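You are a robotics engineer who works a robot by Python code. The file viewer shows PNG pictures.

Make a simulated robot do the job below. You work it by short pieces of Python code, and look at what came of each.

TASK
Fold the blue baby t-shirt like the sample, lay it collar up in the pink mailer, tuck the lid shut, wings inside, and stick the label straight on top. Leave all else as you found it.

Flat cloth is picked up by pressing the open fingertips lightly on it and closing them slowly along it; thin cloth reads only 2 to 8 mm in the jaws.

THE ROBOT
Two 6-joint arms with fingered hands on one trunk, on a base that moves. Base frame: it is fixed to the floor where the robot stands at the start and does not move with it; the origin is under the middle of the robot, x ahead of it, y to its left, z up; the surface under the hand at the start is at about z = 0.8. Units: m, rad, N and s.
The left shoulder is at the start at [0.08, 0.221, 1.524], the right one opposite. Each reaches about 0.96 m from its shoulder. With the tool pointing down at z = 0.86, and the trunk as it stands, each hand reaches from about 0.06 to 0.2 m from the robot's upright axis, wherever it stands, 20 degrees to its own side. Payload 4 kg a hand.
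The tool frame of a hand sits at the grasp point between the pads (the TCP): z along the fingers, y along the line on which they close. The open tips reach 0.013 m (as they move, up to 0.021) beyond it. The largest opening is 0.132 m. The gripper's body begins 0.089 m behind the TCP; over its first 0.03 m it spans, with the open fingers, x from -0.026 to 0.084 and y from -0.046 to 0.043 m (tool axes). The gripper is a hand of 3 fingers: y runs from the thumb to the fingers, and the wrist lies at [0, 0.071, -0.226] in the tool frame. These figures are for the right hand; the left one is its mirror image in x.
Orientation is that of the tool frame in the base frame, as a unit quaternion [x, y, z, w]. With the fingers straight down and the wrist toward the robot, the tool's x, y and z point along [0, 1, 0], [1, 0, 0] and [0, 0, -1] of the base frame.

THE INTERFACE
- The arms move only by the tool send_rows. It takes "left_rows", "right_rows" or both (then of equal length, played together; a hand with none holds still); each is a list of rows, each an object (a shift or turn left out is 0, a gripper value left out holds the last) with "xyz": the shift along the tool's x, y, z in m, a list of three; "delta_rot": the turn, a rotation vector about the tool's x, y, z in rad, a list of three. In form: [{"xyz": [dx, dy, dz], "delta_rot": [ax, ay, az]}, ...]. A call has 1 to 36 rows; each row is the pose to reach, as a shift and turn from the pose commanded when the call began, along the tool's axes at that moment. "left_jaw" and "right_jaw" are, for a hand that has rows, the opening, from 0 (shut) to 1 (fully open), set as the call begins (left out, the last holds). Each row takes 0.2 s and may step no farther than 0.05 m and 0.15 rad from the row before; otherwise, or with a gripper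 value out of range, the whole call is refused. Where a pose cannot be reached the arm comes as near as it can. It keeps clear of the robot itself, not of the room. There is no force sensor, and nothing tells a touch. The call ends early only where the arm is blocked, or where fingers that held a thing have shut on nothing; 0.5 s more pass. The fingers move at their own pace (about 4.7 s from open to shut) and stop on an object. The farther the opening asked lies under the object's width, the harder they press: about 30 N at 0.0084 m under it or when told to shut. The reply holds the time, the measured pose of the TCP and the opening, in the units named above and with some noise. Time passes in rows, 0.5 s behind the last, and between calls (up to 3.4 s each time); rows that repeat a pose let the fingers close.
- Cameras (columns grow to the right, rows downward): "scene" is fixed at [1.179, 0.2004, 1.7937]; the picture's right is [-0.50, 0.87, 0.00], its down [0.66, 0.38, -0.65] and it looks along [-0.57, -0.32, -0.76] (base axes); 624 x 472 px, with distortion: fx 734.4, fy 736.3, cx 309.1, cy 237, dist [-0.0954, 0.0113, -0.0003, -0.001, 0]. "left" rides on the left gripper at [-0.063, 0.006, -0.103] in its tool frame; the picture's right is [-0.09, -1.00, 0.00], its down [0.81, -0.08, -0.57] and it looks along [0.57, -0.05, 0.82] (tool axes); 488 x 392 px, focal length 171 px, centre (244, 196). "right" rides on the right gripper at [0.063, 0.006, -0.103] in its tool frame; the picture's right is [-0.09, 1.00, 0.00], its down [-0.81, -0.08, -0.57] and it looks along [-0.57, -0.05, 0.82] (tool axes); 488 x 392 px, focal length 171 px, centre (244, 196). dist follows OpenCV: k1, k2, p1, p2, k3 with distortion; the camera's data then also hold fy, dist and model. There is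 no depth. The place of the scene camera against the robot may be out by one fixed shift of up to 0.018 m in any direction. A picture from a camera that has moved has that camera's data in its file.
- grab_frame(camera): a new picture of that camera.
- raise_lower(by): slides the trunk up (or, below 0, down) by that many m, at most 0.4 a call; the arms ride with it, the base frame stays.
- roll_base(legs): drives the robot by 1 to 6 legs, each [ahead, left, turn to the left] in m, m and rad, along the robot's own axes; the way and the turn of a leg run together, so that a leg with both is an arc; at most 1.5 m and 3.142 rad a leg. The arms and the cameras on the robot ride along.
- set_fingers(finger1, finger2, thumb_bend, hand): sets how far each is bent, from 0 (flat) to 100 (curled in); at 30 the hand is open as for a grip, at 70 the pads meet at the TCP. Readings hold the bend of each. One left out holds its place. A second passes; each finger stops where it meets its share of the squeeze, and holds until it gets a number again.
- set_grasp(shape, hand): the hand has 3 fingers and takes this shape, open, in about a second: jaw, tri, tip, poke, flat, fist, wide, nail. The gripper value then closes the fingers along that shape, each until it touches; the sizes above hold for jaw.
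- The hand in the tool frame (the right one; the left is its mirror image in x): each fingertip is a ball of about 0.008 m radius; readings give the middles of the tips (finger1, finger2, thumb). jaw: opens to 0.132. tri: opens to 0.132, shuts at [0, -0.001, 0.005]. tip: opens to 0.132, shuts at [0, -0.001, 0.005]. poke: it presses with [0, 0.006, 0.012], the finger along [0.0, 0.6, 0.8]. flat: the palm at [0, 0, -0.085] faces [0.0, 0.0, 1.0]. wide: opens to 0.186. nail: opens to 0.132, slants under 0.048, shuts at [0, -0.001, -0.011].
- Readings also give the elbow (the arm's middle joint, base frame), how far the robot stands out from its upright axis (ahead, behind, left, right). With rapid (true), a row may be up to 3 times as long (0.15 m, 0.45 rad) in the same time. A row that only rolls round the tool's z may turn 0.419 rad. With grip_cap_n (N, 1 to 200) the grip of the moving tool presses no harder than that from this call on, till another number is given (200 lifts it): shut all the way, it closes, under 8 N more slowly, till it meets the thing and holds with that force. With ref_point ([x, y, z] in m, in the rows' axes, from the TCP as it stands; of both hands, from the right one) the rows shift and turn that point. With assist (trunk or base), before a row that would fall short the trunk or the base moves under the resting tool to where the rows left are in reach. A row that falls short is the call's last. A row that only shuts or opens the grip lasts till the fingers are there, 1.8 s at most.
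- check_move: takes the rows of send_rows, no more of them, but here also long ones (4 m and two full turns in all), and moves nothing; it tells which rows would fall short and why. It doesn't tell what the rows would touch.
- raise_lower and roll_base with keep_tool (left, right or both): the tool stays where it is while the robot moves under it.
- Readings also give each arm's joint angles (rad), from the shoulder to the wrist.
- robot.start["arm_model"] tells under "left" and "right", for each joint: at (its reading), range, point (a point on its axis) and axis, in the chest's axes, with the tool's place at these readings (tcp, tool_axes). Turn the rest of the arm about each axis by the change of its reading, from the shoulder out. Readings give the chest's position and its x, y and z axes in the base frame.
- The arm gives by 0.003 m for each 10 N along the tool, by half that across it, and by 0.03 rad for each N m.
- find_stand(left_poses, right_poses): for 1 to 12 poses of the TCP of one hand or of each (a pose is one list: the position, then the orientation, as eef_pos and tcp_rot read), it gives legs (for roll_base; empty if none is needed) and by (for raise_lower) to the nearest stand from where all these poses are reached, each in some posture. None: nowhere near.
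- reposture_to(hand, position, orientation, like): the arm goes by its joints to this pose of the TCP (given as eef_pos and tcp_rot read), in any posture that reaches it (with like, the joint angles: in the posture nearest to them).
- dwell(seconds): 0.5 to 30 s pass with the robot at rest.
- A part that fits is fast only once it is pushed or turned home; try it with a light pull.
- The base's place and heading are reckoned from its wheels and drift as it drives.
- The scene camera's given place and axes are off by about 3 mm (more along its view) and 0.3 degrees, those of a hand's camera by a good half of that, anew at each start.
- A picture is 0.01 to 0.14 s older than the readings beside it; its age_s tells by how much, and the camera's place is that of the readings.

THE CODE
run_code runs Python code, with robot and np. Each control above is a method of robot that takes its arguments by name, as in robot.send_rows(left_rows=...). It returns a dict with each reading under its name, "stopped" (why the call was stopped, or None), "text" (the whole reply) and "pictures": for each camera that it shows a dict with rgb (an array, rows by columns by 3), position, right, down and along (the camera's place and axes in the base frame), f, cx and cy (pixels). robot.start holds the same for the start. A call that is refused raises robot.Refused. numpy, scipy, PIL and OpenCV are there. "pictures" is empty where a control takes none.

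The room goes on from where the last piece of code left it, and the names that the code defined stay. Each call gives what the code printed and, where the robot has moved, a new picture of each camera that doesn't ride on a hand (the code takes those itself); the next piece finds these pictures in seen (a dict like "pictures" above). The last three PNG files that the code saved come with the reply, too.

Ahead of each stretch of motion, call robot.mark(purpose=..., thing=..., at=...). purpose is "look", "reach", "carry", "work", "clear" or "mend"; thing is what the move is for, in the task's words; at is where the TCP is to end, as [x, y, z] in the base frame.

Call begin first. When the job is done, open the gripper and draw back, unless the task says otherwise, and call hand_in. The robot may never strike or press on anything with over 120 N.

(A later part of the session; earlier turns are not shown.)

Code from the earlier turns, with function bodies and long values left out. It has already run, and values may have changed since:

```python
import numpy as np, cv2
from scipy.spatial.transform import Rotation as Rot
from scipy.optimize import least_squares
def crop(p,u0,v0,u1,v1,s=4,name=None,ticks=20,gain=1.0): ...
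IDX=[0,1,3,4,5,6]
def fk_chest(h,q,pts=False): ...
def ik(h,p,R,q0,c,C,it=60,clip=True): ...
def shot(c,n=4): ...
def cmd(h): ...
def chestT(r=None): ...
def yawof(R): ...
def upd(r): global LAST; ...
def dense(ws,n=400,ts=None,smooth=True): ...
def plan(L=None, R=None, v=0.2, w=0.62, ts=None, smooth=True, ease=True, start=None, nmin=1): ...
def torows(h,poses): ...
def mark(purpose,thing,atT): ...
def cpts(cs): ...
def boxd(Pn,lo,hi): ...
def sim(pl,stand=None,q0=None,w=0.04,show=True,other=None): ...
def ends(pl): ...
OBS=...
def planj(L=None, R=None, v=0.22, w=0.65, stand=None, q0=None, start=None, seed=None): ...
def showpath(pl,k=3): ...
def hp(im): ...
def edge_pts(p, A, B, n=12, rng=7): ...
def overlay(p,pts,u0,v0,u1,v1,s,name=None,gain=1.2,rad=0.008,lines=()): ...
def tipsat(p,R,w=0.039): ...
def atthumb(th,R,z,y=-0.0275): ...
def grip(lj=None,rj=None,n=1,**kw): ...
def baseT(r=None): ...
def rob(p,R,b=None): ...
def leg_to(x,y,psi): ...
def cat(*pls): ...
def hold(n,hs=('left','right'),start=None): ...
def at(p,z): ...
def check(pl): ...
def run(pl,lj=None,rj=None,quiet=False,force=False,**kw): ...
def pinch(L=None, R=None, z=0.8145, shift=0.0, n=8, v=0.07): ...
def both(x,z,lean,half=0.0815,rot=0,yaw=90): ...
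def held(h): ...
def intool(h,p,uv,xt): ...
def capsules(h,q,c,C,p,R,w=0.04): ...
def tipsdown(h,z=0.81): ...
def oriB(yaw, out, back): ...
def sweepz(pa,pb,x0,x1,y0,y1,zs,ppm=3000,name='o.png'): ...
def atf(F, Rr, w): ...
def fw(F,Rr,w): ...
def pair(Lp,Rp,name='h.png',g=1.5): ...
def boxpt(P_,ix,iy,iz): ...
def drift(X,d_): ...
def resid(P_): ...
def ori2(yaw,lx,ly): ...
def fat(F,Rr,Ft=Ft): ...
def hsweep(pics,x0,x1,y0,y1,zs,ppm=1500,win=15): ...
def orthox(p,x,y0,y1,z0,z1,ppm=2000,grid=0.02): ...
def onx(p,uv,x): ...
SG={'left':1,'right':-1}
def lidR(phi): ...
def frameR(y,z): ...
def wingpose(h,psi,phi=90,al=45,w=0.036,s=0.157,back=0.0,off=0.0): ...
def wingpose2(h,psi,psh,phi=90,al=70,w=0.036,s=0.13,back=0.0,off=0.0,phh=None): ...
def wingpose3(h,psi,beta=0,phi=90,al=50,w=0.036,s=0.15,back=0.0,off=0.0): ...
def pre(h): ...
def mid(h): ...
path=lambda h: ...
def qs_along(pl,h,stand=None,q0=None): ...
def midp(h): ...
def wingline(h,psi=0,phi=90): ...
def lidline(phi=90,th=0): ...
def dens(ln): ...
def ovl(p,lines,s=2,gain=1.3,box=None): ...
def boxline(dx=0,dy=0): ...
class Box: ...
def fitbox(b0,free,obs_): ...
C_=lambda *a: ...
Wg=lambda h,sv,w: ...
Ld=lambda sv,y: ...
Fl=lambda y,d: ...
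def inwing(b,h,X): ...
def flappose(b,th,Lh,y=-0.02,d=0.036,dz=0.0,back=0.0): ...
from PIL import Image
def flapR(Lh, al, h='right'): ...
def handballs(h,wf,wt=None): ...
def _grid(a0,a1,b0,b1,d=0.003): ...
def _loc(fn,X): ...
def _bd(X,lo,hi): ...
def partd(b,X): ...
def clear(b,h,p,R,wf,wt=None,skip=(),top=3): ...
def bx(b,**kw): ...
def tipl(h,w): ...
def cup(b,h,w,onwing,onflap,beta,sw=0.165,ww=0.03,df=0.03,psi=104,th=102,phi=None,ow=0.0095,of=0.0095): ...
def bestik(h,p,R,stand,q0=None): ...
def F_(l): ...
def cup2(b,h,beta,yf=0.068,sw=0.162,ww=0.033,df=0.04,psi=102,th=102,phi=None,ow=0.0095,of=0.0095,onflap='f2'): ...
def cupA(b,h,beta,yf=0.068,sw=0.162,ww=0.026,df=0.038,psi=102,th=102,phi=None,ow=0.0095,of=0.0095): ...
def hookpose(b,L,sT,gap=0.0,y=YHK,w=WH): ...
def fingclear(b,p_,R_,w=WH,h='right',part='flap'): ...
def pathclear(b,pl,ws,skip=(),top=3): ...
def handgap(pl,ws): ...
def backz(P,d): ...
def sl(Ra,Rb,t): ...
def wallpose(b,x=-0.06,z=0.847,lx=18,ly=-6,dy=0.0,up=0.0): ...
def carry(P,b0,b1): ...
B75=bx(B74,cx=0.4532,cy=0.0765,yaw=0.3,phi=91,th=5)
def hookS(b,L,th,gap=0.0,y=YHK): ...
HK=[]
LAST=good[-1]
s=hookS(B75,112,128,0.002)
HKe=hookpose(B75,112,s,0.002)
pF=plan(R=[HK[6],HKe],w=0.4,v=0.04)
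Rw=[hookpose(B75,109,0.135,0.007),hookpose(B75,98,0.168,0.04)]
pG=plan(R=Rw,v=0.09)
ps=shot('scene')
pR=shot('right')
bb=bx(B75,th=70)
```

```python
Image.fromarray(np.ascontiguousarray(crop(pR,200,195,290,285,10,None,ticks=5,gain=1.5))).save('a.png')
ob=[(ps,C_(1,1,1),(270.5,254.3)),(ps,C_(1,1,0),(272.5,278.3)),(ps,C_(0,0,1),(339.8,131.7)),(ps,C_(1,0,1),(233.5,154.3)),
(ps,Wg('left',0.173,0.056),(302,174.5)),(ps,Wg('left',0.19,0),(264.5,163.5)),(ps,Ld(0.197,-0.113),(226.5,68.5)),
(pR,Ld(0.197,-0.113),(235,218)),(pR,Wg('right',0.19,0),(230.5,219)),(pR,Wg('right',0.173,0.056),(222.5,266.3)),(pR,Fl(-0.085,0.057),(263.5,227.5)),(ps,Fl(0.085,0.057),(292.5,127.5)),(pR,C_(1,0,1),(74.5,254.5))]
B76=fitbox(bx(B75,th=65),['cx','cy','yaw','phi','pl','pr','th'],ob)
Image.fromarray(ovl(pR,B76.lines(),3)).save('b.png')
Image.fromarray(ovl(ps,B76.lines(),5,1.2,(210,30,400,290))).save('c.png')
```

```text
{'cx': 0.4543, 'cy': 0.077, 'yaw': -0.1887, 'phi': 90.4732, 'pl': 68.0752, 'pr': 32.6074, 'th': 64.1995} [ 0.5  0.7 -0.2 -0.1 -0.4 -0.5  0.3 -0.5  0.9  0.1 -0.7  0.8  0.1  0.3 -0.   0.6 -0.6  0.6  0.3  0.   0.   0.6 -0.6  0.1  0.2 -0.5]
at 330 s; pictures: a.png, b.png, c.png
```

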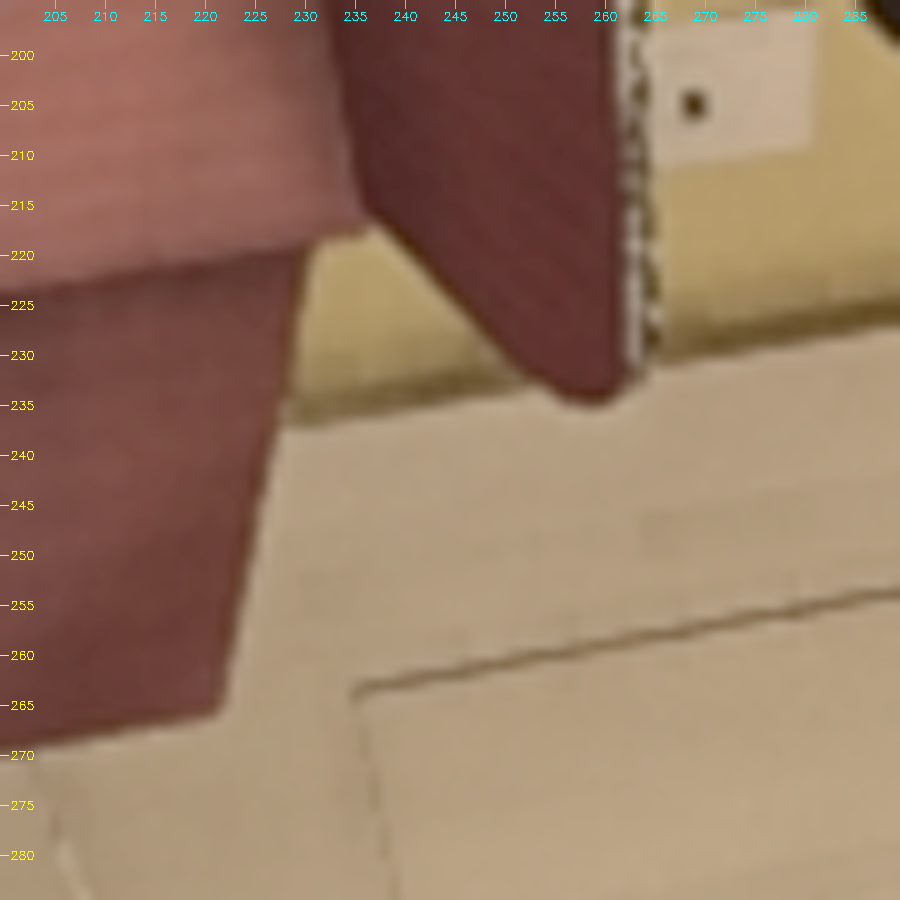

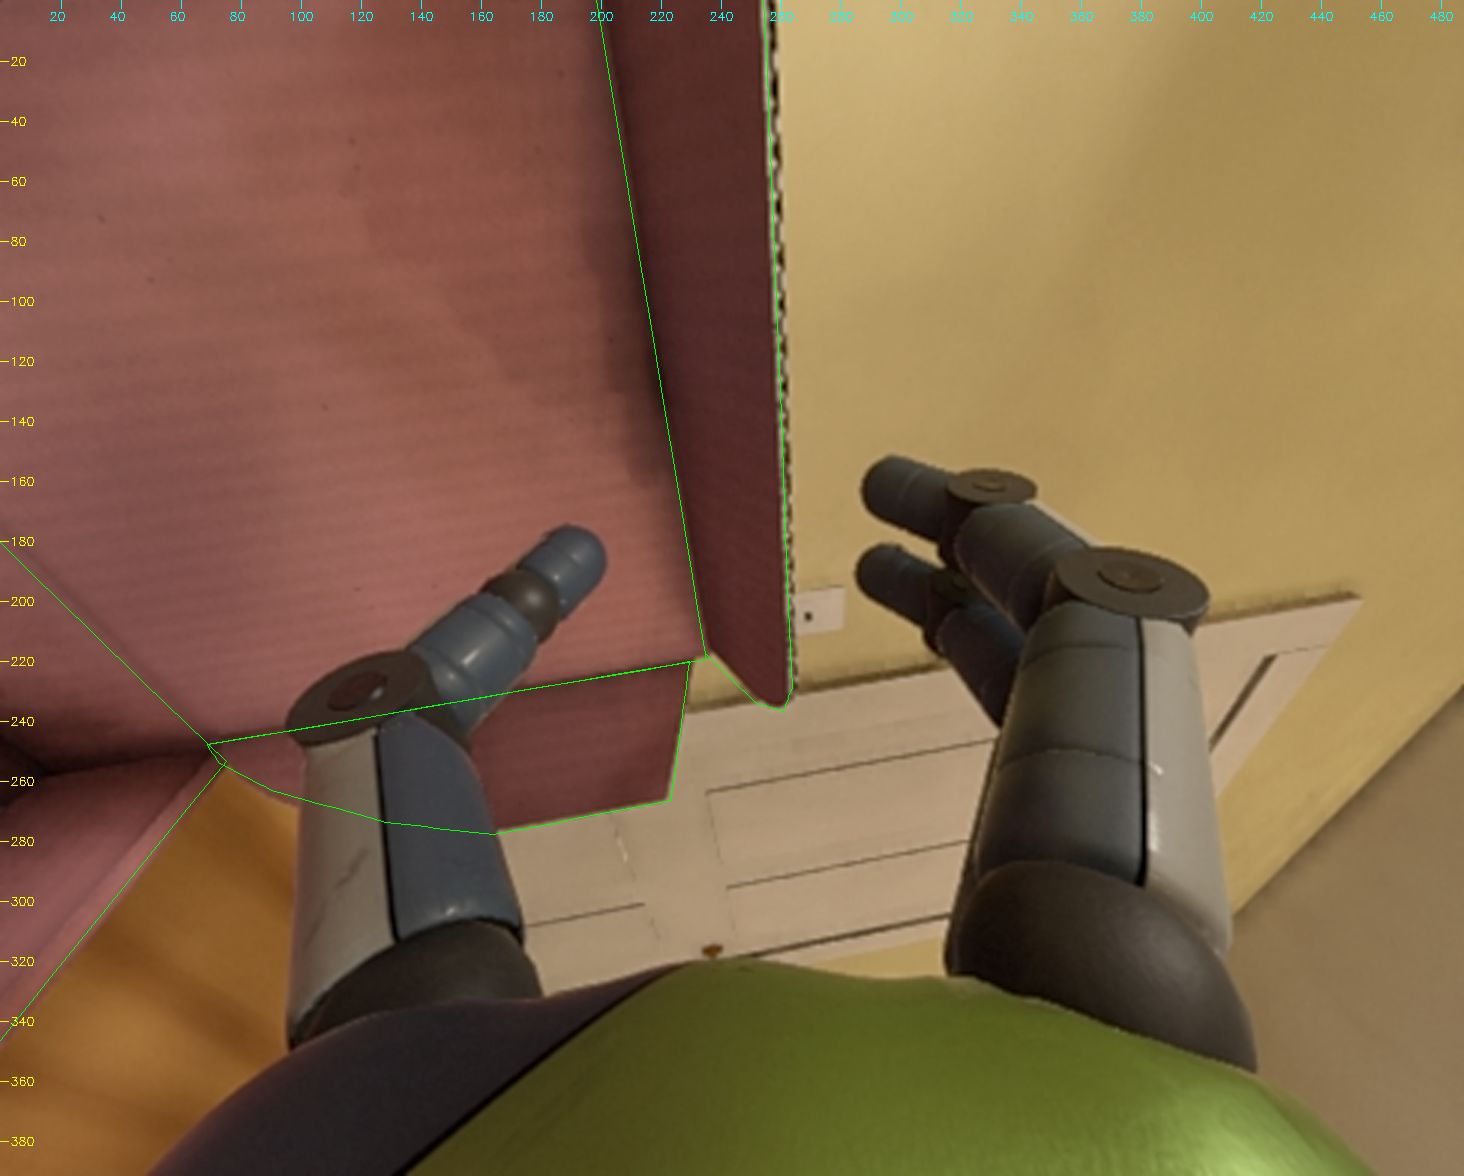

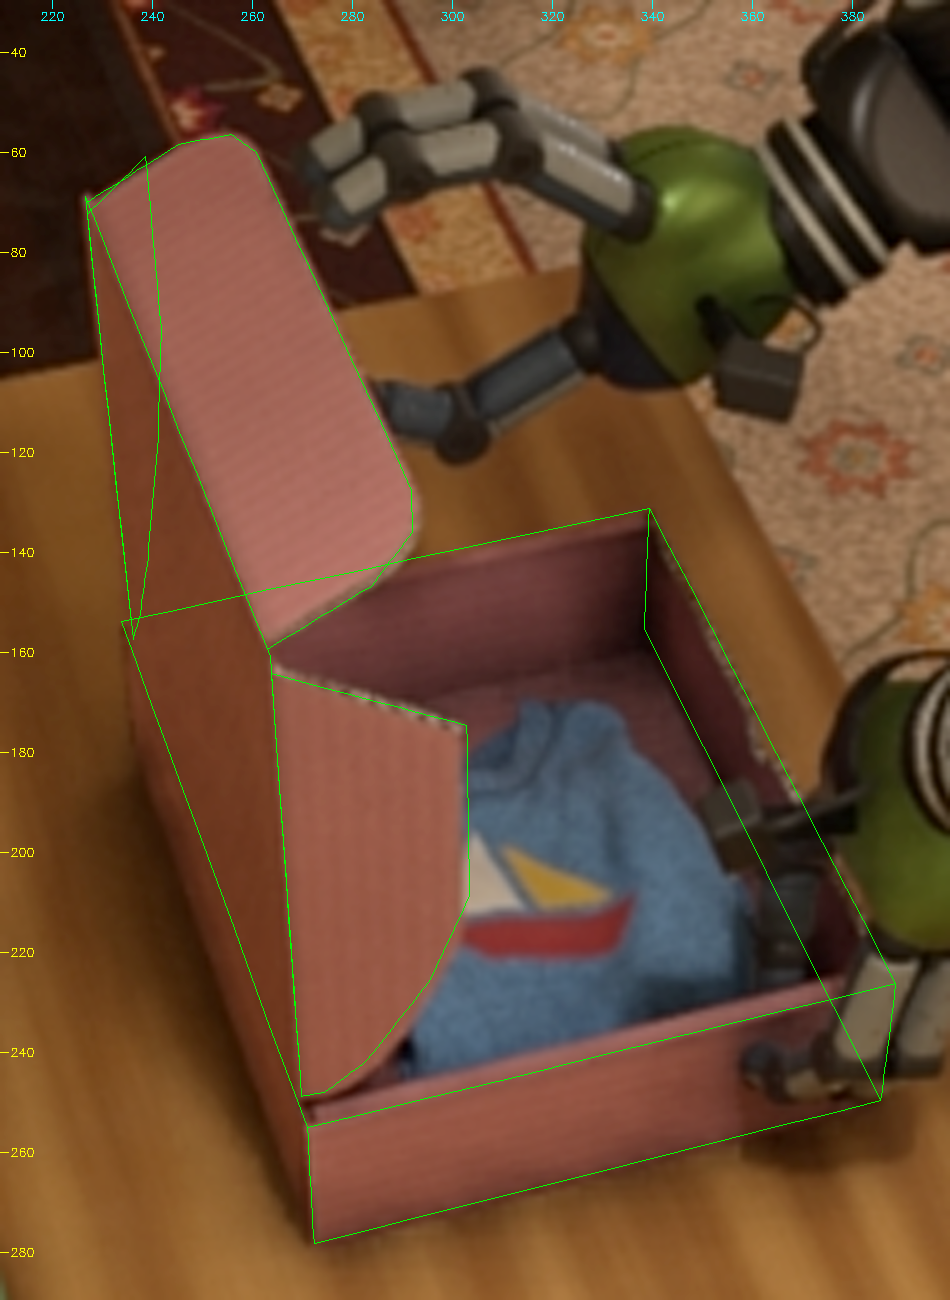

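```python
B77=bx(B76,pr=54,pl=68,th=64)
src=r'''
def cupW(b,h,w,beta,sw,ww,psi,df,th,phi=None,ow=0.0095,of=0.0095):
    return cup(b,h,w,'f1','th',beta,sw,ww,df,psi,th,phi,ow,of)
'''
exec(src)
WC=0.064;SW=0.163
W0={'left':0.025,'right':0.032};PSI={'left':104,'right':100};REST={'left':68,'right':54}
def betaof(phi): return float(np.interp(phi,[12,20,55,90.5],[70,64,30,-3]))
def wwof(h,phi): return W0[h]-0.0065*(betaof(phi)+3)/67
def arcpose(b,h,phi,ow=0.006,w=WC,th=66,of=0.012,df=0.04,dsw=0.0):
    return cupW(b,h,w,betaof(phi),SW+dsw,wwof(h,phi),PSI[h],df,th,phi,ow,of)
sk=[('f1tip','wr'),('f1tip','wl')]
for h in('left','right'):
    q=np.array([0.1,0.1,0,1.9,1.3,-1.7,2.2])
    for phi in (90.5,75,60,45,32,20):
        p_,R_,yf=arcpose(B77,h,phi);q,e=ik(h,p_,R_,q,*chestT())
        bb=bx(B77,phi=phi,pl=104,pr=100)
        p2,R2,_=arcpose(B77,h,phi,ow=0.0095)
        print(h,phi,p_.round(3),'yf %.3f'%yf,q[IDX].round(2),'%.4f'%e,F_(clear(bb,h,p2,R2,WC,skip=sk,top=4)))
```

```text
left 90.5 [0.522 0.166 1.061] yf 0.059 [ 0.22  0.    1.93  1.59 -1.71  1.97] 0.0000 [('thtip-flap', -0.1), ('f2tip-wl', 3.6), ('thd-flap', 5.0), ('f1d-wl', 6.0)]
left 75 [0.473 0.167 1.047] yf 0.059 [ 0.23 -0.05  1.98  1.62 -1.91  1.84] 0.0000 [('thtip-flap', -0.1), ('f1d-wl', 5.5), ('thd-flap', 5.6), ('f2tip-wl', 8.1)]
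left 60 [0.43  0.169 1.021] yf 0.060 [ 0.2  -0.12  2.03  1.54 -2.01  1.69] 0.0224 [('thtip-flap', -0.1), ('f1d-wl', 4.7), ('thd-flap', 5.9), ('f2tip-wl', 11.8)]
left 45 [0.395 0.17  0.985] yf 0.060 [ 0.15 -0.2   2.09  1.35 -2.01  1.49] 0.0591 [('thtip-flap', -0.0), ('f1d-wl', 3.7), ('thd-flap', 6.1), ('f1d-lid', 9.7)]
left 32 [0.373 0.17  0.948] yf 0.061 [ 0.05 -0.28  2.13  1.11 -2.01  1.31] 0.0533 [('thtip-flap', -0.0), ('f1d-wl', 2.6), ('thd-flap', 6.0), ('f1d-lid', 6.4)]
left 20 [0.36 0.17 0.91] yf 0.061 [-0.09 -0.35  2.14  0.88 -2.01  1.19] 0.0094 [('thtip-flap', -0.0), ('f1d-wl', 1.4), ('f1d-lid', 3.5), ('thd-flap', 5.7)]
right 90.5 [ 0.518 -0.012  1.062] yf -0.059 [ 0.23 -0.02  1.97  1.56 -1.66  2.04] 0.0000 [('thtip-flap', -0.1), ('f2tip-wr', 0.6), ('thd-flap', 5.1), ('f1d-wr', 6.1)]
right 75 [ 0.469 -0.013  1.046] yf -0.059 [ 0.24 -0.08  1.99  1.61 -1.86  1.89] 0.0000 [('thtip-flap', -0.1), ('f2tip-wr', 5.2), ('thd-flap', 5.6), ('f1d-wr', 5.8)]
right 60 [ 0.426 -0.014  1.019] yf -0.059 [ 0.22 -0.14  2.03  1.56 -2.01  1.73] 0.0088 [('thtip-flap', -0.1), ('f1d-wr', 5.2), ('thd-flap', 5.9), ('f2tip-wr', 9.1)]
right 45 [ 0.392 -0.015  0.983] yf -0.060 [ 0.17 -0.2   2.06  1.39 -2.01  1.54] 0.0501 [('thtip-flap', -0.1), ('f1d-wr', 4.3), ('thd-flap', 6.0), ('f2tip-wr', 12.4)]
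right 32 [ 0.371 -0.015  0.945] yf -0.060 [ 0.08 -0.27  2.09  1.17 -2.01  1.35] 0.0522 [('thtip-flap', 0.0), ('f1d-wr', 3.2), ('thd-flap', 5.8), ('f1d-lid', 11.3)]
right 20 [ 0.359 -0.015  0.907] yf -0.060 [-0.04 -0.33  2.1   0.95 -2.01  1.22] 0.0174 [('thtip-flap', 0.0), ('f1d-wr', 2.2), ('thd-flap', 5.5), ('f1d-lid', 7.4)]
at 330 s; pictures: none, as the robot has not moved
```

```python
for dz in (0,0.08):
  stand=(chestT()[0]+[0,0,dz],chestT()[1])
  for phi in (90.5,75,60,45,32,25,20,16,12.5):
    o=[]
    for h,w_,th_ in(('left',WC,66),('right',WC,66),('left',0.044,103),('right',0.044,103)):
        if th_>90 and phi>25: continue
        q=np.array([0.1,-0.1,0,2.0,1.3,-1.7,1.6]);bm=None
        for beta in range(-20,95,2):
            p_,R_,yf=cupW(B77,h,w_,beta,SW,W0[h]-0.0065*(beta+3)/67,PSI[h],0.04,th_,phi,0.006,0.012)
            q,e=ik(h,p_,R_,q,*stand)
            if e<1e-3 and q[5]>-1.93: bm=beta
        o.append(bm)
    print(dz,phi,o)
```

```text
0 90.5 [16, 20]
0 75 [12, 16]
0 60 [8, 12]
0 45 [-12, 0]
0 32 [None, None]
0 25 [None, None, 66, 66]
0 20 [None, None, 76, 76]
0 16 [60, 52, 84, 84]
0 12.5 [72, 66, 92, 90]
0.08 90.5 [16, 20]
0.08 75 [12, 16]
0.08 60 [10, 14]
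0.08 45 [None, 2]
0.08 32 [None, None]
0.08 25 [54, 48, 84, 82]
0.08 20 [72, 66, 94, 94]
0.08 16 [82, 78, 94, 94]
0.08 12.5 [None, None, 94, 94]
at 330 s; pictures: none, as the robot has not moved
```

```python
def brange(h,w_,th_,phi,stand,lim=-1.93,ww=None):
    ok=[];q=np.array([0.1,-0.3,0,2.0,1.3,-1.7,1.2])
    for beta in range(-10,95,4):
        p_,R_,yf=cupW(B77,h,w_,beta,SW,W0[h]-0.0065*(beta+3)/67,PSI[h],0.04,th_,phi,0.006,0.012)
        q2,e=ik(h,p_,R_,q,*stand,clip=False)
        if e<1e-3:
            q=q2
            if q[5]>lim and not(q[0]>0.3 and q[1]<-0.45): ok.append(beta)
    return (min(ok),max(ok)) if ok else None
for dx,dz in ((0,0),(0,0.1),(-0.08,0)):
  stand=(chestT()[0]+[dx,0,dz],chestT()[1])
  for w_,th_ in ((0.064,66),(0.08,66),(0.095,66),(0.05,88),(0.044,103)):
    print(dx,dz,w_,th_,'yf %.3f'%cupW(B77,'left',w_,0,SW,0.022,104,0.04,th_,50,0.006,0.012)[2],[brange('left',w_,th_,phi,stand) for phi in (90,75,60,45,32,20)])
```

```text
0 0 0.064 66 yf 0.060 [(-10, 14), (-10, 10), (-6, 6), None, None, None]
0 0 0.08 66 yf 0.038 [(-10, 14), (-10, 14), (-10, 18), (6, 26), (18, 42), (26, 66)]
0 0 0.095 66 yf 0.019 [(-10, 14), (-10, 18), (-10, 26), (-10, 38), (2, 54), (14, 74)]
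0 0 0.05 88 yf 0.068 [(-10, 6), (-10, 6), (-10, 2), None, None, (34, 66)]
0 0 0.044 103 yf 0.067 [(-10, 6), (-10, 6), (-2, 10), (10, 26), (18, 50), (26, 74)]
0 0.1 0.064 66 yf 0.060 [(-10, 14), (-10, 10), (-10, 10), None, None, (14, 78)]
0 0.1 0.08 66 yf 0.038 [(-10, 18), (-10, 22), (-10, 26), (10, 38), (18, 62), (-10, 86)]
0 0.1 0.095 66 yf 0.019 [(-10, 22), (-10, 26), (-10, 34), (-10, 50), (2, 70), (-10, 94)]
0 0.1 0.05 88 yf 0.068 [(-10, 10), (-10, 10), (-10, 10), (-10, 18), (6, 58), (2, 90)]
0 0.1 0.044 103 yf 0.067 [(-10, 10), (-10, 14), (-10, 22), (10, 42), (18, 74), (-10, 94)]
-0.08 0 0.064 66 yf 0.060 [(-10, 18), (-10, 14), (-10, 14), (-10, 14), (-10, 18), (-6, 42)]
-0.08 0 0.08 66 yf 0.038 [(-10, 18), (-10, 18), (-10, 22), (-10, 30), (-10, 42), (-10, 62)]
-0.08 0 0.095 66 yf 0.019 [(-10, 18), (-10, 18), (-10, 26), (-10, 34), (-10, 50), (-10, 66)]
-0.08 0 0.05 88 yf 0.068 [(-10, 10), (-10, 10), (-10, 10), (-10, 14), (-10, 30), (-10, 58)]
-0.08 0 0.044 103 yf 0.067 [(-10, 6), (-10, 10), (-10, 14), (-10, 26), (-10, 46), (-10, 70)]
at 330 s; pictures: none, as the robot has not moved
```

```python
try: print(robot.set_fingers(hand='neither',thumb_bend=50)['text'][:300])
except Exception as e: print('refused:',e)
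BS=([12.5,20,32,45,60,75,90.5],[68,52,33,18,9,4,0])
def betaof(phi): return float(np.interp(phi,*BS))
def wwof(h,phi): return W0[h]-0.0065*betaof(phi)/67
for WC in (0.082,):
  for phi in (90.5,75,60,45,32,20):
    o={}
    for h in('left','right'):
        q=np.array([0.1,-0.1,0,1.9,1.3,-1.7,1.6])
        p_,R_,yf=arcpose(B77,h,phi,w=WC,of=0.013);q,e=ik(h,p_,R_,q,*chestT(),clip=False);o[h]=[(p_,R_)]
        bb=bx(B77,phi=phi,pl=104,pr=100)
        p2,R2,_=arcpose(B77,h,phi,ow=0.0095,w=WC,of=0.013)
        print(h,phi,p_.round(3),'yf %.3f'%yf,q[IDX].round(2),'%.4f'%e,F_(clear(bb,h,p2,R2,WC,skip=sk,top=4)))
    handgap(o,{'left':WC,'right':WC})
sk2=sk+[('thtip','flap')]
for w_ in (0.082,0.06,0.044,0.036):
  for phi,beta in ((20,52),(16,62),(13,68),(13,78)):
    o={}
    for h in('left','right'):
        bb=bx(B77,phi=phi,pl=104,pr=100,th=103)
        p_,R_,yf=cupW(bb,h,w_,beta,SW,W0[h]-0.0065*beta/67,PSI[h],0.036,103,phi);q,e=ik(h,p_,R_,np.array([0,-0.3,0,2.1,0.9,-1.7,1.3]),*chestT(),clip=False);o[h]=[(p_,R_)]
        print(w_,h,phi,beta,'yf %.3f'%yf,q[IDX].round(2),F_(clear(bb,h,p_,R_,w_,skip=sk2,top=4)))
    handgap(o,{'left':w_,'right':w_})
```

```text
refused: name a hand and at least one of finger1, finger2, thumb_bend, and nothing else
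left 90.5 [0.523 0.154 1.062] yf 0.035 [ 0.13  0.05  1.99  1.43 -1.75  2.07] 0.0000 [('thtip-flap', 0.9), ('f2tip-wl', 4.5), ('f1d-wl', 4.8), ('thd-flap', 6.1)]
right 90.5 [ 0.519 -0.     1.063] yf -0.035 [ 0.14  0.03  2.02  1.4  -1.71  2.13] 0.0000 [('thtip-flap', 0.9), ('f2tip-wr', 1.6), ('f1d-wr', 4.9), ('thd-flap', 6.1)]
hand gap 0.055 at 0
left 75 [0.472 0.154 1.047] yf 0.035 [ 0.16 -0.15  2.15  1.43 -1.77  1.81] 0.0000 [('thtip-flap', 0.9), ('f1d-wl', 4.7), ('f2tip-wl', 5.5), ('thd-flap', 6.2)]
right 75 [ 0.468 -0.     1.046] yf -0.035 [ 0.17 -0.17  2.17  1.42 -1.73  1.85] 0.0000 [('thtip-flap', 0.9), ('f2tip-wr', 2.6), ('f1d-wr', 4.9), ('thd-flap', 6.3)]
hand gap 0.055 at 0
left 60 [0.428 0.155 1.02 ] yf 0.035 [ 0.2  -0.33  2.23  1.4  -1.8   1.48] 0.0000 [('thtip-flap', 0.9), ('f1d-wl', 4.6), ('thd-flap', 6.4), ('f2tip-wl', 6.8)]
right 60 [ 4.240e-01 -1.000e-03  1.018e+00] yf -0.036 [ 0.21 -0.36  2.23  1.41 -1.76  1.52] 0.0000 [('thtip-flap', 0.9), ('f2tip-wr', 4.1), ('f1d-wr', 4.7), ('thd-flap', 6.4)]
hand gap 0.055 at 0
left 45 [0.392 0.156 0.983] yf 0.036 [ 0.21 -0.46  2.23  1.31 -1.83  1.17] 0.0000 [('thtip-flap', 0.9), ('f1d-wl', 4.1), ('thd-flap', 6.7), ('f2tip-wl', 8.9)]
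right 45 [ 0.389 -0.001  0.98 ] yf -0.036 [ 0.23 -0.48  2.21  1.34 -1.81  1.2 ] 0.0000 [('thtip-flap', 0.9), ('f1d-wr', 4.4), ('f2tip-wr', 6.3), ('thd-flap', 6.7)]
hand gap 0.056 at 0
left 32 [0.371 0.157 0.945] yf 0.036 [ 0.13 -0.51  2.22  1.14 -1.83  1.06] 0.0000 [('thtip-flap', 1.0), ('f1d-wl', 3.1), ('thd-flap', 6.9), ('f1d-lid', 10.2)]
right 32 [ 0.368 -0.002  0.942] yf -0.036 [ 0.16 -0.5   2.19  1.19 -1.83  1.08] 0.0000 [('thtip-flap', 1.0), ('f1d-wr', 3.7), ('thd-flap', 6.8), ('f2tip-wr', 9.4)]
hand gap 0.057 at 0
left 20 [0.359 0.157 0.908] yf 0.037 [-0.05 -0.49  2.2   0.93 -1.77  1.12] 0.0000 [('thtip-flap', 1.0), ('f1d-wl', 1.7), ('f1d-lid', 5.1), ('f1m-wl', 6.3)]
right 20 [ 0.357 -0.002  0.905] yf -0.036 [-0.01 -0.48  2.16  0.99 -1.79  1.12] 0.0000 [('thtip-flap', 1.1), ('f1d-wr', 2.4), ('thd-flap', 6.5), ('f1m-wr', 8.5)]
hand gap 0.056 at 0
0.082 left 20 52 yf 0.025 [-0.32 -0.54  2.25  0.71 -1.39  1.47] [('f1d-wl', 0.5), ('f1m-wl', 0.9), ('f1m-lid', 0.9), ('f1d-lid', 1.6)]
0.082 right 20 52 yf -0.025 [-0.26 -0.55  2.23  0.78 -1.39  1.44] [('f1d-wr', 1.2), ('thd-flap', 1.9), ('f1m-lid', 3.3), ('f1m-wr', 3.3)]
hand gap 0.024 at 0
0.082 left 16 62 yf 0.026 [-0.37 -0.48  2.21  0.64 -1.46  1.59] [('f1d-wl', -0.5), ('f1d-lid', -0.4), ('f1m-wl', -0.2), ('f1m-lid', -0.2)]
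0.082 right 16 62 yf -0.025 [-0.31 -0.49  2.19  0.71 -1.47  1.56] [('f1d-wr', 0.7), ('f1m-wr', 1.0), ('thd-flap', 1.1), ('f1m-lid', 1.1)]
hand gap 0.021 at 0
0.082 left 13 68 yf 0.026 [-0.4  -0.45  2.17  0.6  -1.49  1.65] [('f1d-wl', -1.5), ('f1d-lid', -1.5), ('f1m-lid', -0.4), ('f1m-wl', -0.4)]
0.082 right 13 68 yf -0.025 [-0.34 -0.45  2.16  0.67 -1.49  1.61] [('f1m-wr', -0.3), ('f1m-lid', -0.3), ('f2tip-walls', 0.0), ('f1d-wr', 0.4)]
hand gap 0.017 at 0
0.082 left 13 78 yf 0.026 [-0.41 -0.33  2.12  0.59 -1.67  1.79] [('f1d-wl', -2.8), ('f1d-lid', -2.8), ('thm-flap', -0.5), ('f1m-wl', -0.4)]
0.082 right 13 78 yf -0.025 [-0.35 -0.34  2.1   0.66 -1.66  1.76] [('f1m-lid', -2.0), ('f1m-wr', -1.9), ('thm-flap', -1.3), ('thm-lid', -1.3)]
hand gap 0.01 at 0
0.06 left 20 52 yf 0.050 [-0.21 -0.54  2.24  0.76 -1.5   1.31] [('f1d-wl', 1.5), ('thd-flap', 2.5), ('f1d-lid', 4.5), ('f1m-lid', 5.4)]
0.06 right 20 52 yf -0.049 [-0.14 -0.54  2.22  0.84 -1.53  1.29] [('thd-flap', 2.2), ('f1d-wr', 2.3), ('f1m-wr', 8.0), ('f1m-lid', 8.2)]
hand gap 0.067 at 0
0.06 left 16 62 yf 0.050 [-0.29 -0.49  2.21  0.66 -1.54  1.45] [('f1d-wl', 0.8), ('thd-flap', 1.7), ('f1d-lid', 2.2), ('f1m-lid', 3.7)]
0.06 right 16 62 yf -0.049 [-0.22 -0.48  2.19  0.75 -1.56  1.42] [('thd-flap', 1.4), ('f1d-wr', 1.8), ('f1m-lid', 5.2), ('f1m-wr', 5.2)]
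hand gap 0.059 at 0
0.06 left 13 68 yf 0.050 [-0.34 -0.46  2.18  0.61 -1.56  1.52] [('f1d-wl', 0.4), ('f1d-lid', 1.1), ('thtip-walls', 1.1), ('thd-flap', 1.2)]
0.06 right 13 68 yf -0.049 [-0.27 -0.45  2.16  0.7  -1.57  1.49] [('f2tip-walls', -0.2), ('thd-flap', 0.9), ('thtip-walls', 1.0), ('f1d-wr', 1.4)]
hand gap 0.054 at 0
0.06 left 13 78 yf 0.051 [-0.38 -0.35  2.13  0.57 -1.72  1.69] [('f1d-wl', -0.9), ('f1d-lid', -0.5), ('thd-flap', 0.4), ('thtip-walls', 1.2)]
0.06 right 13 78 yf -0.050 [-0.31 -0.34  2.11  0.66 -1.73  1.66] [('thd-flap', 0.1), ('f1d-wr', 0.6), ('thtip-walls', 1.1), ('thm-flap', 1.1)]
hand gap 0.045 at 0
0.044 left 20 52 yf 0.069 [-0.1  -0.53  2.23  0.8  -1.64  1.13] [('f1d-wl', 2.4), ('thd-flap', 3.1), ('f1d-lid', 6.0), ('f1m-wl', 8.9)]
0.044 right 20 52 yf -0.067 [-0.03 -0.52  2.19  0.89 -1.67  1.15] [('thd-flap', 2.7), ('f1d-wr', 3.2), ('f2tip-wr', 11.2), ('f1d-lid', 11.3)]
hand gap 0.103 at 0
0.044 left 16 62 yf 0.069 [-0.22 -0.49  2.21  0.69 -1.64  1.28] [('f1d-wl', 1.4), ('thd-flap', 2.4), ('f1d-lid', 3.5), ('f1m-wl', 6.6)]
0.044 right 16 62 yf -0.068 [-0.14 -0.47  2.17  0.78 -1.68  1.28] [('thd-flap', 1.9), ('f1d-wr', 2.5), ('f2tip-walls', 6.3), ('f1d-lid', 8.0)]
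hand gap 0.093 at 0
0.044 left 13 68 yf 0.069 [-0.29 -0.47  2.19  0.62 -1.63  1.36] [('f1d-wl', 0.9), ('thtip-walls', 1.2), ('thd-flap', 2.0), ('f1d-lid', 2.2)]
0.044 right 13 68 yf -0.068 [-0.2  -0.45  2.15  0.72 -1.67  1.35] [('f2tip-walls', -0.1), ('thtip-walls', 1.0), ('thd-flap', 1.5), ('f1d-wr', 1.9)]
hand gap 0.086 at 0
0.044 left 13 78 yf 0.070 [-0.37 -0.36  2.14  0.55 -1.76  1.55] [('f1d-wl', -0.1), ('f1d-lid', 0.0), ('thtip-walls', 1.2), ('thd-flap', 1.3)]
0.044 right 13 78 yf -0.068 [-0.28 -0.35  2.11  0.65 -1.79  1.54] [('thd-flap', 0.7), ('f1d-wr', 1.1), ('thtip-walls', 1.1), ('f1d-lid', 3.3)]
hand gap 0.076 at 0
0.036 left 20 52 yf 0.079 [-0.02 -0.51  2.21  0.83 -1.74  1.  ] [('f1d-wl', 2.8), ('thd-flap', 3.4), ('f1d-lid', 6.6), ('f1m-wl', 10.8)]
0.036 right 20 52 yf -0.077 [ 0.04 -0.49  2.17  0.91 -1.78  1.05] [('thd-flap', 3.0), ('f1d-wr', 3.7), ('f1d-lid', 12.4), ('f2tip-wr', 12.5)]
hand gap 0.125 at 0
0.036 left 16 62 yf 0.080 [-0.17 -0.49  2.2   0.7  -1.71  1.15] [('f1d-wl', 1.7), ('thd-flap', 2.8), ('f1d-lid', 4.1), ('f1m-lid', 8.2)]
0.036 right 16 62 yf -0.078 [-0.09 -0.46  2.16  0.8  -1.76  1.18] [('thd-flap', 2.4), ('f1d-wr', 2.9), ('f2tip-walls', 6.3), ('f1d-lid', 9.0)]
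hand gap 0.114 at 0
0.036 left 13 68 yf 0.080 [-0.25 -0.47  2.19  0.62 -1.68  1.23] [('f1d-wl', 1.1), ('thtip-walls', 1.2), ('thd-flap', 2.4), ('f1d-lid', 2.6)]
0.036 right 13 68 yf -0.078 [-0.16 -0.44  2.15  0.73 -1.74  1.24] [('f2tip-walls', 0.3), ('thtip-walls', 1.0), ('thd-flap', 2.0), ('f1d-wr', 2.2)]
hand gap 0.107 at 0
0.036 left 13 78 yf 0.081 [-0.35 -0.38  2.15  0.54 -1.79  1.43] [('f1d-wl', 0.1), ('f1d-lid', 0.2), ('thtip-walls', 1.2), ('thd-flap', 1.8)]
0.036 right 13 78 yf -0.078 [-0.26 -0.35  2.11  0.65 -1.84  1.44] [('thtip-walls', 1.1), ('f1d-wr', 1.3), ('thd-flap', 1.3), ('f1d-lid', 3.9)]
hand gap 0.091 at 0
at 330 s; pictures: none, as the robot has not moved
```

```python
src=r'''
W2=[None]
def handballs(h,wf,wt=None):
    wt=wf if wt is None else wt
    out=[]
    def chain(x,sg,w,nm):
        P=np.array([[x,sg*(0.008+w/2),0.005],[x,sg*(0.027+0.37*w),-0.015],[x,sg*(0.043+0.19*w),-0.046],[x,sg*0.03,-0.09]])
        r=[0.008,0.0105,0.012,0.014]
        out.append((P[0],r[0],nm+'tip'))
        for i in range(3):
            n=[3,4,5][i]
            for t in np.linspace(0,1,n+1)[1:]:
                out.append((P[i]+(P[i+1]-P[i])*t,r[i]+(r[i+1]-r[i])*t,nm+'dmp'[i]))
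    m=1 if h=='right' else -1
    chain(0.012*m,1,wf,'f1');chain(-0.012*m,1,W2[0] or wf,'f2');chain(0,-1,wt,'th')
    for y in(-0.02,0,0.02):
        for z in (-0.114,-0.135): out.append((np.array([0,y,z]),0.028,'palm'))
    for x in (0.04,0.066): out.append((np.array([x*m,0.006,-0.108]),0.02,'cam'))
    for t in np.linspace(0.2,1,5): out.append((np.array([0,0,-0.135])+t*np.array([0,0.071,-0.091]),0.04,'wrist'))
    return np.array([o[0] for o in out]),np.array([o[1] for o in out]),[o[2] for o in out]
'''
exec(src);W2[0]=0.15
BS=([13,20,32,45,60,75,90.5],[50,44,31,18,9,4,0])
W0={'left':0.026,'right':0.032}
for WC in (0.08,):
  for phi,th,of,df in ((90.5,66,.013,.04),(60,66,.013,.04),(45,66,.013,.04),(32,66,.013,.04),(20,66,.013,.04),(20,85,.0095,.038),(19,103,.0095,.036),(13,103,.0095,.036)):
    o={}
    for h in('left','right'):
        q=np.array([0.1,-0.1,0,1.9,1.3,-1.7,1.6])
        p_,R_,yf=arcpose(B77,h,phi,w=WC,of=of,th=th,df=df);q,e=ik(h,p_,R_,q,*chestT(),clip=False);o[h]=[(p_,R_)]
        bb=bx(B77,phi=phi,pl=104,pr=100,th=th if th>70 else 64)
        p2,R2,_=arcpose(B77,h,phi,ow=0.0095,w=WC,of=of,th=th,df=df)
        print(h,phi,th,p_.round(3),'yf %.3f'%yf,q[IDX].round(2),F_(clear(bb,h,p2,R2,WC,skip=sk2,top=4)))
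    handgap(o,{'left':WC,'right':WC})
def sweeppose(b,h,psi,off,w=None,R_=None):
    p_,R1,_=arcpose(b,h,b.phi,w=WC,of=0.013);R_=R1 if R_ is None else R_
    ww=W0[h]+0.008*np.radians(PSI[h]-psi)
    return b.wing(h,SW,ww,psi=psi,off=off)-R_.apply(tipl(h,WC)['f1']),R_
for h in('left','right'):
    for t,off in ((0,0.02),(0,0.0095),(0.33,0.0095),(0.66,0.0095),(1,0.0095)):
        psi=REST[h]+(PSI[h]-REST[h])*t;P_=sweeppose(B77,h,psi,off)
        print(h,round(psi),P_[0].round(3),F_(clear(bx(B77,pl=psi,pr=psi),h,*P_,WC,skip=sk,top=4)),qs_along({h:[P_]},h,q0=np.array([0.1,0.1,0,1.9,1.3,-1.7,2.2])))
```

```text
left 90.5 66 [0.522 0.155 1.062] yf 0.037 [ 0.14  0.05  1.99  1.44 -1.74  2.08] [('f1d-wl', 5.5), ('thd-flap', 6.5), ('f1tip-lid', 18.2), ('f1d-lid', 19.0)]
right 90.5 66 [ 5.190e-01 -1.000e-03  1.063e+00] yf -0.038 [ 0.15  0.03  2.01  1.42 -1.71  2.12] [('f1d-wr', 5.6), ('thd-flap', 6.5), ('f1m-wr', 21.4), ('thm-flap', 23.0)]
hand gap 0.06 at 0
left 60 66 [0.427 0.156 1.019] yf 0.037 [ 0.21 -0.33  2.21  1.42 -1.8   1.48] [('f1d-wl', 5.2), ('thd-flap', 6.9), ('f1d-lid', 17.2), ('f1tip-lid', 17.4)]
right 60 66 [ 0.424 -0.002  1.018] yf -0.038 [ 0.22 -0.35  2.22  1.43 -1.77  1.51] [('f1d-wr', 5.3), ('thd-flap', 6.9), ('f1m-wr', 20.5), ('f1d-lid', 23.0)]
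hand gap 0.06 at 0
left 45 66 [0.392 0.157 0.982] yf 0.038 [ 0.22 -0.46  2.22  1.33 -1.85  1.17] [('f1d-wl', 4.7), ('thd-flap', 7.2), ('f1d-lid', 15.5), ('f1tip-lid', 16.6)]
right 45 66 [ 0.389 -0.002  0.98 ] yf -0.038 [ 0.24 -0.47  2.2   1.35 -1.83  1.2 ] [('f1d-wr', 5.1), ('thd-flap', 7.1), ('f1m-wr', 19.2), ('f1d-lid', 21.2)]
hand gap 0.061 at 0
left 32 66 [0.37  0.157 0.945] yf 0.038 [ 0.17 -0.51  2.2   1.17 -1.84  1.01] [('f1d-wl', 4.0), ('thd-flap', 7.3), ('f1d-lid', 12.4), ('f1m-wl', 14.7)]
right 32 66 [ 0.368 -0.003  0.942] yf -0.038 [ 0.19 -0.51  2.18  1.21 -1.84  1.03] [('f1d-wr', 4.5), ('thd-flap', 7.2), ('f1m-wr', 16.6), ('f1d-lid', 17.6)]
hand gap 0.061 at 0
left 20 66 [0.358 0.158 0.907] yf 0.039 [ 0.06 -0.55  2.17  1.01 -1.74  0.92] [('f1d-wl', 3.1), ('thd-flap', 7.2), ('f1d-lid', 8.9), ('f1m-wl', 10.8)]
right 20 66 [ 0.357 -0.004  0.904] yf -0.039 [ 0.09 -0.54  2.14  1.05 -1.76  0.93] [('f1d-wr', 3.7), ('thd-flap', 7.2), ('f1m-wr', 13.2), ('f1d-lid', 13.7)]
hand gap 0.06 at 0
left 20 85 [0.364 0.152 0.901] yf 0.029 [-0.16 -0.61  2.23  0.88 -1.42  1.1 ] [('f1d-wl', 2.3), ('thd-flap', 4.2), ('f1d-lid', 7.3), ('f1m-wl', 7.3)]
right 20 85 [0.362 0.002 0.899] yf -0.029 [-0.11 -0.61  2.21  0.93 -1.45  1.09] [('f1d-wr', 2.9), ('thd-flap', 4.1), ('f1m-wr', 9.8), ('f1m-lid', 10.6)]
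hand gap 0.033 at 0
left 19 103 [0.368 0.148 0.896] yf 0.024 [-0.31 -0.63  2.24  0.76 -1.22  1.3 ] [('f1d-wl', 1.8), ('thd-flap', 2.8), ('f1m-lid', 4.9), ('f1m-wl', 5.0)]
right 19 103 [0.367 0.006 0.894] yf -0.023 [-0.26 -0.63  2.22  0.83 -1.23  1.26] [('f1d-wr', 2.4), ('thd-flap', 2.7), ('f1m-wr', 7.6), ('f1m-lid', 8.0)]
hand gap 0.018 at 0
left 13 103 [0.366 0.149 0.878] yf 0.024 [-0.38 -0.63  2.19  0.71 -1.13  1.31] [('thtip-walls', 1.1), ('f1d-wl', 1.4), ('thd-flap', 2.4), ('f1m-wl', 3.8)]
right 13 103 [0.365 0.006 0.875] yf -0.023 [-0.32 -0.64  2.17  0.79 -1.15  1.26] [('thtip-walls', 1.1), ('f1d-wr', 2.1), ('thd-flap', 2.3), ('f1tip-walls', 2.5)]
hand gap 0.017 at 0
left 68 [0.528 0.185 1.062] [('thtip-flap', 3.3), ('thd-flap', 8.9), ('f1d-wl', 15.6), ('thm-flap', 25.2)] [[0.22, 0.08, 1.95, 1.47, -1.81, 2.06]]
left 68 [0.524 0.175 1.062] [('thtip-flap', 1.7), ('f1d-wl', 5.1), ('thd-flap', 7.2), ('f2tip-wl', 15.6)] [[0.2, 0.06, 1.97, 1.46, -1.79, 2.07]]
left 80 [0.522 0.17  1.062] [('thtip-flap', 0.8), ('f1d-wl', 5.5), ('thd-flap', 6.3), ('f2tip-wl', 20.9)] [[0.18, 0.05, 1.98, 1.46, -1.78, 2.07]]
left 92 [0.521 0.164 1.062] [('thtip-flap', 0.5), ('f1d-wl', 5.6), ('thd-flap', 6.0), ('f1tip-lid', 19.8)] [[0.17, 0.05, 1.99, 1.45, -1.76, 2.07]]
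left 104 [0.521 0.158 1.062] [('thtip-flap', 0.6), ('f1d-wl', 5.5), ('thd-flap', 6.2), ('f1tip-lid', 18.2)] [[0.15, 0.05, 1.99, 1.44, -1.75, 2.08]]
right 54 [ 0.532 -0.04   1.063] [('thtip-flap', 6.7), ('thd-flap', 12.4), ('f1d-wr', 14.7), ('f2tip-wr', 20.9)] [[0.24, 0.08, 1.95, 1.46, -1.79, 2.1]]
right 54 [ 0.526 -0.031  1.063] [('thtip-flap', 4.0), ('f1d-wr', 4.2), ('thd-flap', 9.7), ('f2tip-wr', 14.0)] [[0.22, 0.06, 1.97, 1.45, -1.78, 2.11]]
right 69 [ 0.521 -0.023  1.063] [('thtip-flap', 1.9), ('f1d-wr', 5.0), ('thd-flap', 7.4), ('f2tip-wr', 17.7)] [[0.2, 0.05, 1.99, 1.44, -1.76, 2.11]]
right 84 [ 0.518 -0.014  1.063] [('thtip-flap', 0.7), ('f1d-wr', 5.5), ('thd-flap', 6.3), ('f1m-wr', 21.3)] [[0.18, 0.03, 2.01, 1.44, -1.74, 2.12]]
right 100 [ 0.518 -0.005  1.063] [('thtip-flap', 0.7), ('f1d-wr', 5.6), ('thd-flap', 6.3), ('f1m-wr', 21.4)] [[0.16, 0.03, 2.01, 1.43, -1.72, 2.12]]
at 330 s; pictures: none, as the robot has not moved
```

```python
OBS['lid']=([0.553,-0.036,0.8],[0.559,0.19,1.062]);OBS['box']=([0.352,-0.048,0.8],[0.557,0.202,0.83])
PRE={h:sweeppose(B77,h,REST[h],0.02) for h in SG};PRE={h:(PRE[h][0]+[0,0,0.004],PRE[h][1]) for h in SG}
SO={h:backz(PRE[h],0.03) for h in SG}
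pl0,Rl0=cmd('left');pr0,Rr0=cmd('right')
Lw=[(pl0+[-0.004,0.002,0.05],sl(Rl0,SO['left'][1],0.04)),(np.array([0.42,0.222,0.99]),sl(Rl0,SO['left'][1],0.4)),(np.array([0.485,0.218,1.08]),sl(Rl0,SO['left'][1],0.85)),SO['left']]
Rw=[(pr0+[-0.028,-0.008,0.008],sl(Rr0,SO['right'][1],0.12)),(np.array([0.462,-0.015,1.098]),sl(Rr0,SO['right'][1],0.5)),(np.array([0.495,-0.052,1.102]),sl(Rr0,SO['right'][1],0.87)),SO['right']]
pH=plan(L=Lw,R=Rw);print(len(pH['left']),SO['left'][0],SO['right'][0])
sim(pH,w=0.08);pathclear(B77,pH,{'left':WC,'right':WC},top=4);handgap(pH,{'left':WC,'right':WC})
for a,b in zip(qs_along(pH,'left'),qs_along(pH,'right')): print(a,b)
print(check(pH))
```

```text
23 [0.52798775 0.20411289 1.08964762] [ 0.53203352 -0.05883427  1.08985537]
rows 23 {'left-lid': (0.044, (22, 'f1d')), 'left-box': (0.022, (0, 'thd')), 'left-table': (0.038, (0, 'f2d')), 'right-lid': (0.044, (0, 'thd'))}
  left ikerr 0.0000 min [-0.01 -0.56  1.99  0.83 -1.94  1.36] max [ 0.31  0.12  2.3   1.51 -1.33  2.14] end [ 0.27  0.12  1.99  1.51 -1.86  2.14] maxstep 0.06
  right ikerr 0.0242 min [-1.06 -0.42  1.98 -0.82 -2.01  1.11] max [ 0.28  0.12  2.57  1.5  -1.25  2.18] end [ 0.28  0.12  1.98  1.5  -1.84  2.18] maxstep 0.14
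left [('thtip-flap', (15.4, 20)), ('thd-flap', (21.7, 20)), ('thd-walls', (22.8, 0)), ('thm-walls', (25.1, 0))]
right [('thtip-flap', (23.9, 20)), ('f1tip-flap', (29.0, 0)), ('f1tip-wr', (29.0, 21)), ('thd-flap', (30.2, 20))]
hand gap 0.07 at 1
[-0.01, -0.55, 2.11, 0.83, -1.33, 1.36] [-1.02, -0.42, 2.2, -0.82, -1.25, 1.11]
[-0.0, -0.56, 2.18, 0.83, -1.38, 1.4] [-1.05, -0.42, 2.27, -0.74, -1.34, 1.16]
[0.01, -0.56, 2.22, 0.84, -1.43, 1.43] [-1.06, -0.42, 2.33, -0.66, -1.41, 1.19]
[0.05, -0.55, 2.26, 0.86, -1.49, 1.45] [-1.02, -0.4, 2.38, -0.56, -1.47, 1.21]
[0.09, -0.53, 2.28, 0.89, -1.55, 1.47] [-0.98, -0.39, 2.43, -0.45, -1.52, 1.23]
[0.13, -0.51, 2.29, 0.92, -1.61, 1.49] [-0.92, -0.37, 2.48, -0.34, -1.57, 1.24]
[0.16, -0.48, 2.3, 0.95, -1.67, 1.51] [-0.84, -0.35, 2.52, -0.22, -1.62, 1.26]
[0.2, -0.45, 2.3, 0.99, -1.72, 1.54] [-0.75, -0.33, 2.56, -0.1, -1.68, 1.28]
[0.22, -0.41, 2.3, 1.02, -1.77, 1.58] [-0.66, -0.3, 2.57, 0.03, -1.75, 1.31]
[0.24, -0.38, 2.3, 1.06, -1.81, 1.61] [-0.55, -0.27, 2.57, 0.17, -1.81, 1.35]
[0.26, -0.35, 2.3, 1.09, -1.84, 1.66] [-0.45, -0.24, 2.57, 0.31, -1.87, 1.4]
[0.27, -0.31, 2.29, 1.14, -1.87, 1.71] [-0.35, -0.2, 2.57, 0.45, -1.92, 1.46]
[0.28, -0.27, 2.29, 1.18, -1.89, 1.77] [-0.25, -0.16, 2.57, 0.6, -1.97, 1.54]
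[0.29, -0.23, 2.28, 1.23, -1.91, 1.83] [-0.15, -0.13, 2.56, 0.74, -2.0, 1.62]
[0.3, -0.19, 2.27, 1.28, -1.93, 1.89] [-0.07, -0.09, 2.53, 0.87, -2.01, 1.71]
[0.31, -0.14, 2.26, 1.32, -1.94, 1.95] [0.01, -0.05, 2.48, 0.99, -2.01, 1.79]
[0.31, -0.1, 2.24, 1.37, -1.94, 2.0] [0.07, -0.02, 2.42, 1.1, -2.01, 1.88]
[0.31, -0.06, 2.21, 1.41, -1.94, 2.05] [0.13, 0.01, 2.36, 1.2, -2.0, 1.95]
[0.31, -0.02, 2.17, 1.44, -1.93, 2.08] [0.18, 0.03, 2.3, 1.29, -1.98, 2.02]
[0.31, 0.02, 2.13, 1.47, -1.92, 2.11] [0.22, 0.06, 2.23, 1.36, -1.95, 2.08]
[0.29, 0.05, 2.08, 1.49, -1.9, 2.13] [0.25, 0.08, 2.14, 1.42, -1.91, 2.13]
[0.27, 0.1, 2.02, 1.5, -1.87, 2.14] [0.27, 0.11, 2.04, 1.47, -1.86, 2.16]
[0.27, 0.12, 1.99, 1.51, -1.86, 2.14] [0.28, 0.12, 1.98, 1.5, -1.84, 2.18]
right hand would fall short: row 9, 10, 11, 12, 13, 14, 15, 16, 17, 18, 19 (row 9: joint 3 at its end (1 is at the shoulder); short by 0.01 m and 0.14 rad; another posture of the arm reaches the last pose; with assist the robot looks for a place from which the rows are in reach)
left 
False
at 330 s; pictures: scene
```

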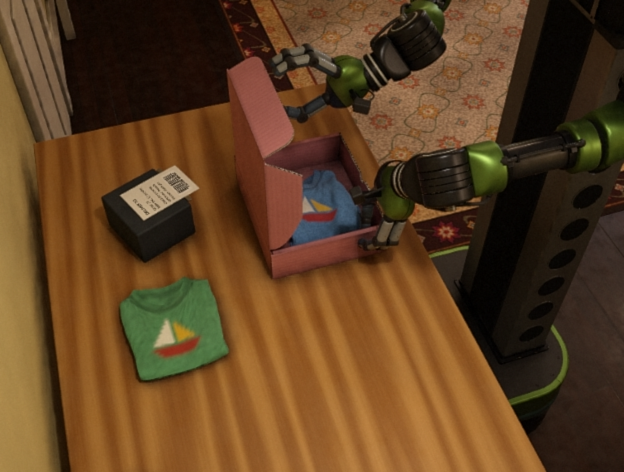

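```python
src=r'''
def fkT(h,q,stand=None):
    c,C=stand or chestT();pp,RR=fk_chest(h,q)[:2];return c+C@pp,Rot.from_matrix(C@RR)
def minclear(b,h,p,R,w,parts=None):
    Cc,r,nm=handballs(h,w);X=p+R.apply(Cc);d=partd(b,X)
    return min((d[k]-r).min() for k in d if parts is None or k in parts)
def jpath(b,h,P0,P1,w,q0=None,want=0.016,n=14,extra=None,seed=None):
    stand=chestT();qa,e=ik(h,*P0,np.array(LAST[h+'_joint angles'],float) if q0 is None else q0,*stand)
    qb,e2=ik(h,*P1,qa if seed is None else seed,*stand,it=200);assert e<1e-3 and e2<1e-3,(e,e2)
    ts=np.linspace(0,1,n+1)
    def Q(x,ts):
        x=x.reshape(2,6);Qs=qa+(qb-qa)*ts[:,None]
        Qs[:,IDX]+=np.sin(np.pi*ts)[:,None]*x[0]+np.sin(2*np.pi*ts)[:,None]*x[1];return Qs
    def rs(x):
        o=[0.012*x];Qs=Q(x,ts);Ps=[fkT(h,q,stand) for q in Qs]
        for q,P_ in zip(Qs[1:-1],Ps[1:-1]):
            o.append([max(0,want-minclear(b,h,*P_,w))*2,max(0,q[3]-2.48)*0.3,max(0,abs(q[5])-1.93)*0.3,max(0,min(q[0]-0.26,-0.42-q[1]))*0.3])
            if extra: o.append(np.atleast_1d(extra(P_)))
        X=np.array([p[0] for p in Ps]);o.append(0.12*np.diff(X,axis=0).ravel())
        return np.concatenate(o)
    so=least_squares(rs,np.zeros(12),diff_step=None,x_scale=0.1,max_nfev=40)
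    return [fkT(h,q,stand) for q in Q(so.x,np.linspace(0,1,9))[1:-1]]+[P1]
'''
exec(src)
import time;t0=time.time()
sd=np.array([0.28,0.12,0,1.98,1.5,-1.84,2.18])
Rw=jpath(B77,'right',cmd('right'),SO['right'],WC,seed=sd);print(time.time()-t0)
pH=plan(L=Lw,R=Rw);print(len(pH['left']));showpath(pH,3)
sim(pH,w=0.08);pathclear(B77,pH,{'left':WC,'right':WC},top=4);handgap(pH,{'left':WC,'right':WC})
print(check(pH))
```

```text
5.64285135269165
24
left [([0.389, 0.201, 0.856], 89, 18), ([0.387, 0.202, 0.896], 89, 18), ([0.393, 0.21, 0.934], 89, 18), ([0.41, 0.22, 0.97], 89, 20), ([0.428, 0.222, 1.006], 90, 23), ([0.449, 0.221, 1.045], 91, 27), ([0.475, 0.219, 1.074], 93, 32), ([0.508, 0.212, 1.087], 94, 36), ([0.528, 0.204, 1.09], 95, 39)]
right [([0.502, 0.04, 1.064], -162, 96), ([0.515, 0.006, 1.015], -75, 82), ([0.519, -0.017, 0.972], -70, 68), ([0.519, -0.023, 0.94], -73, 51), ([0.521, -0.017, 0.934], -78, 35), ([0.529, -0.006, 0.947], -83, 19), ([0.54, -0.008, 0.99], -88, 15), ([0.54, -0.033, 1.053], -95, 29), ([0.532, -0.059, 1.09], -100, 39)]
rows 24 {'left-lid': (0.044, (23, 'f1d')), 'left-box': (0.019, (0, 'thd')), 'left-table': (0.035, (0, 'f2d')), 'right-lid': (-0.012, (15, 'cam'))}
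  left ikerr 0.0000 min [-0.02 -0.56  1.99  0.83 -1.94  1.36] max [ 0.31  0.12  2.3   1.51 -1.32  2.14] end [ 0.27  0.12  1.99  1.51 -1.86  2.14] maxstep 0.07
  right ikerr 0.0000 min [-0.98 -0.41  1.98 -0.83 -1.84  1.11] max [ 0.28  0.12  2.16  1.5  -1.21  2.18] end [ 0.28  0.12  1.98  1.5  -1.84  2.18] maxstep 0.14
left [('thtip-flap', (15.3, 20)), ('thd-walls', (21.1, 0)), ('thd-flap', (21.2, 20)), ('thm-walls', (22.6, 0))]
right [('palm-flap', (-28.5, 17)), ('cam-flap', (-17.4, 16)), ('wrist-flap', (-15.9, 15)), ('f2p-wr', (-13.6, 17))]
hand gap 0.076 at 0
True
at 330 s; pictures: scene
```

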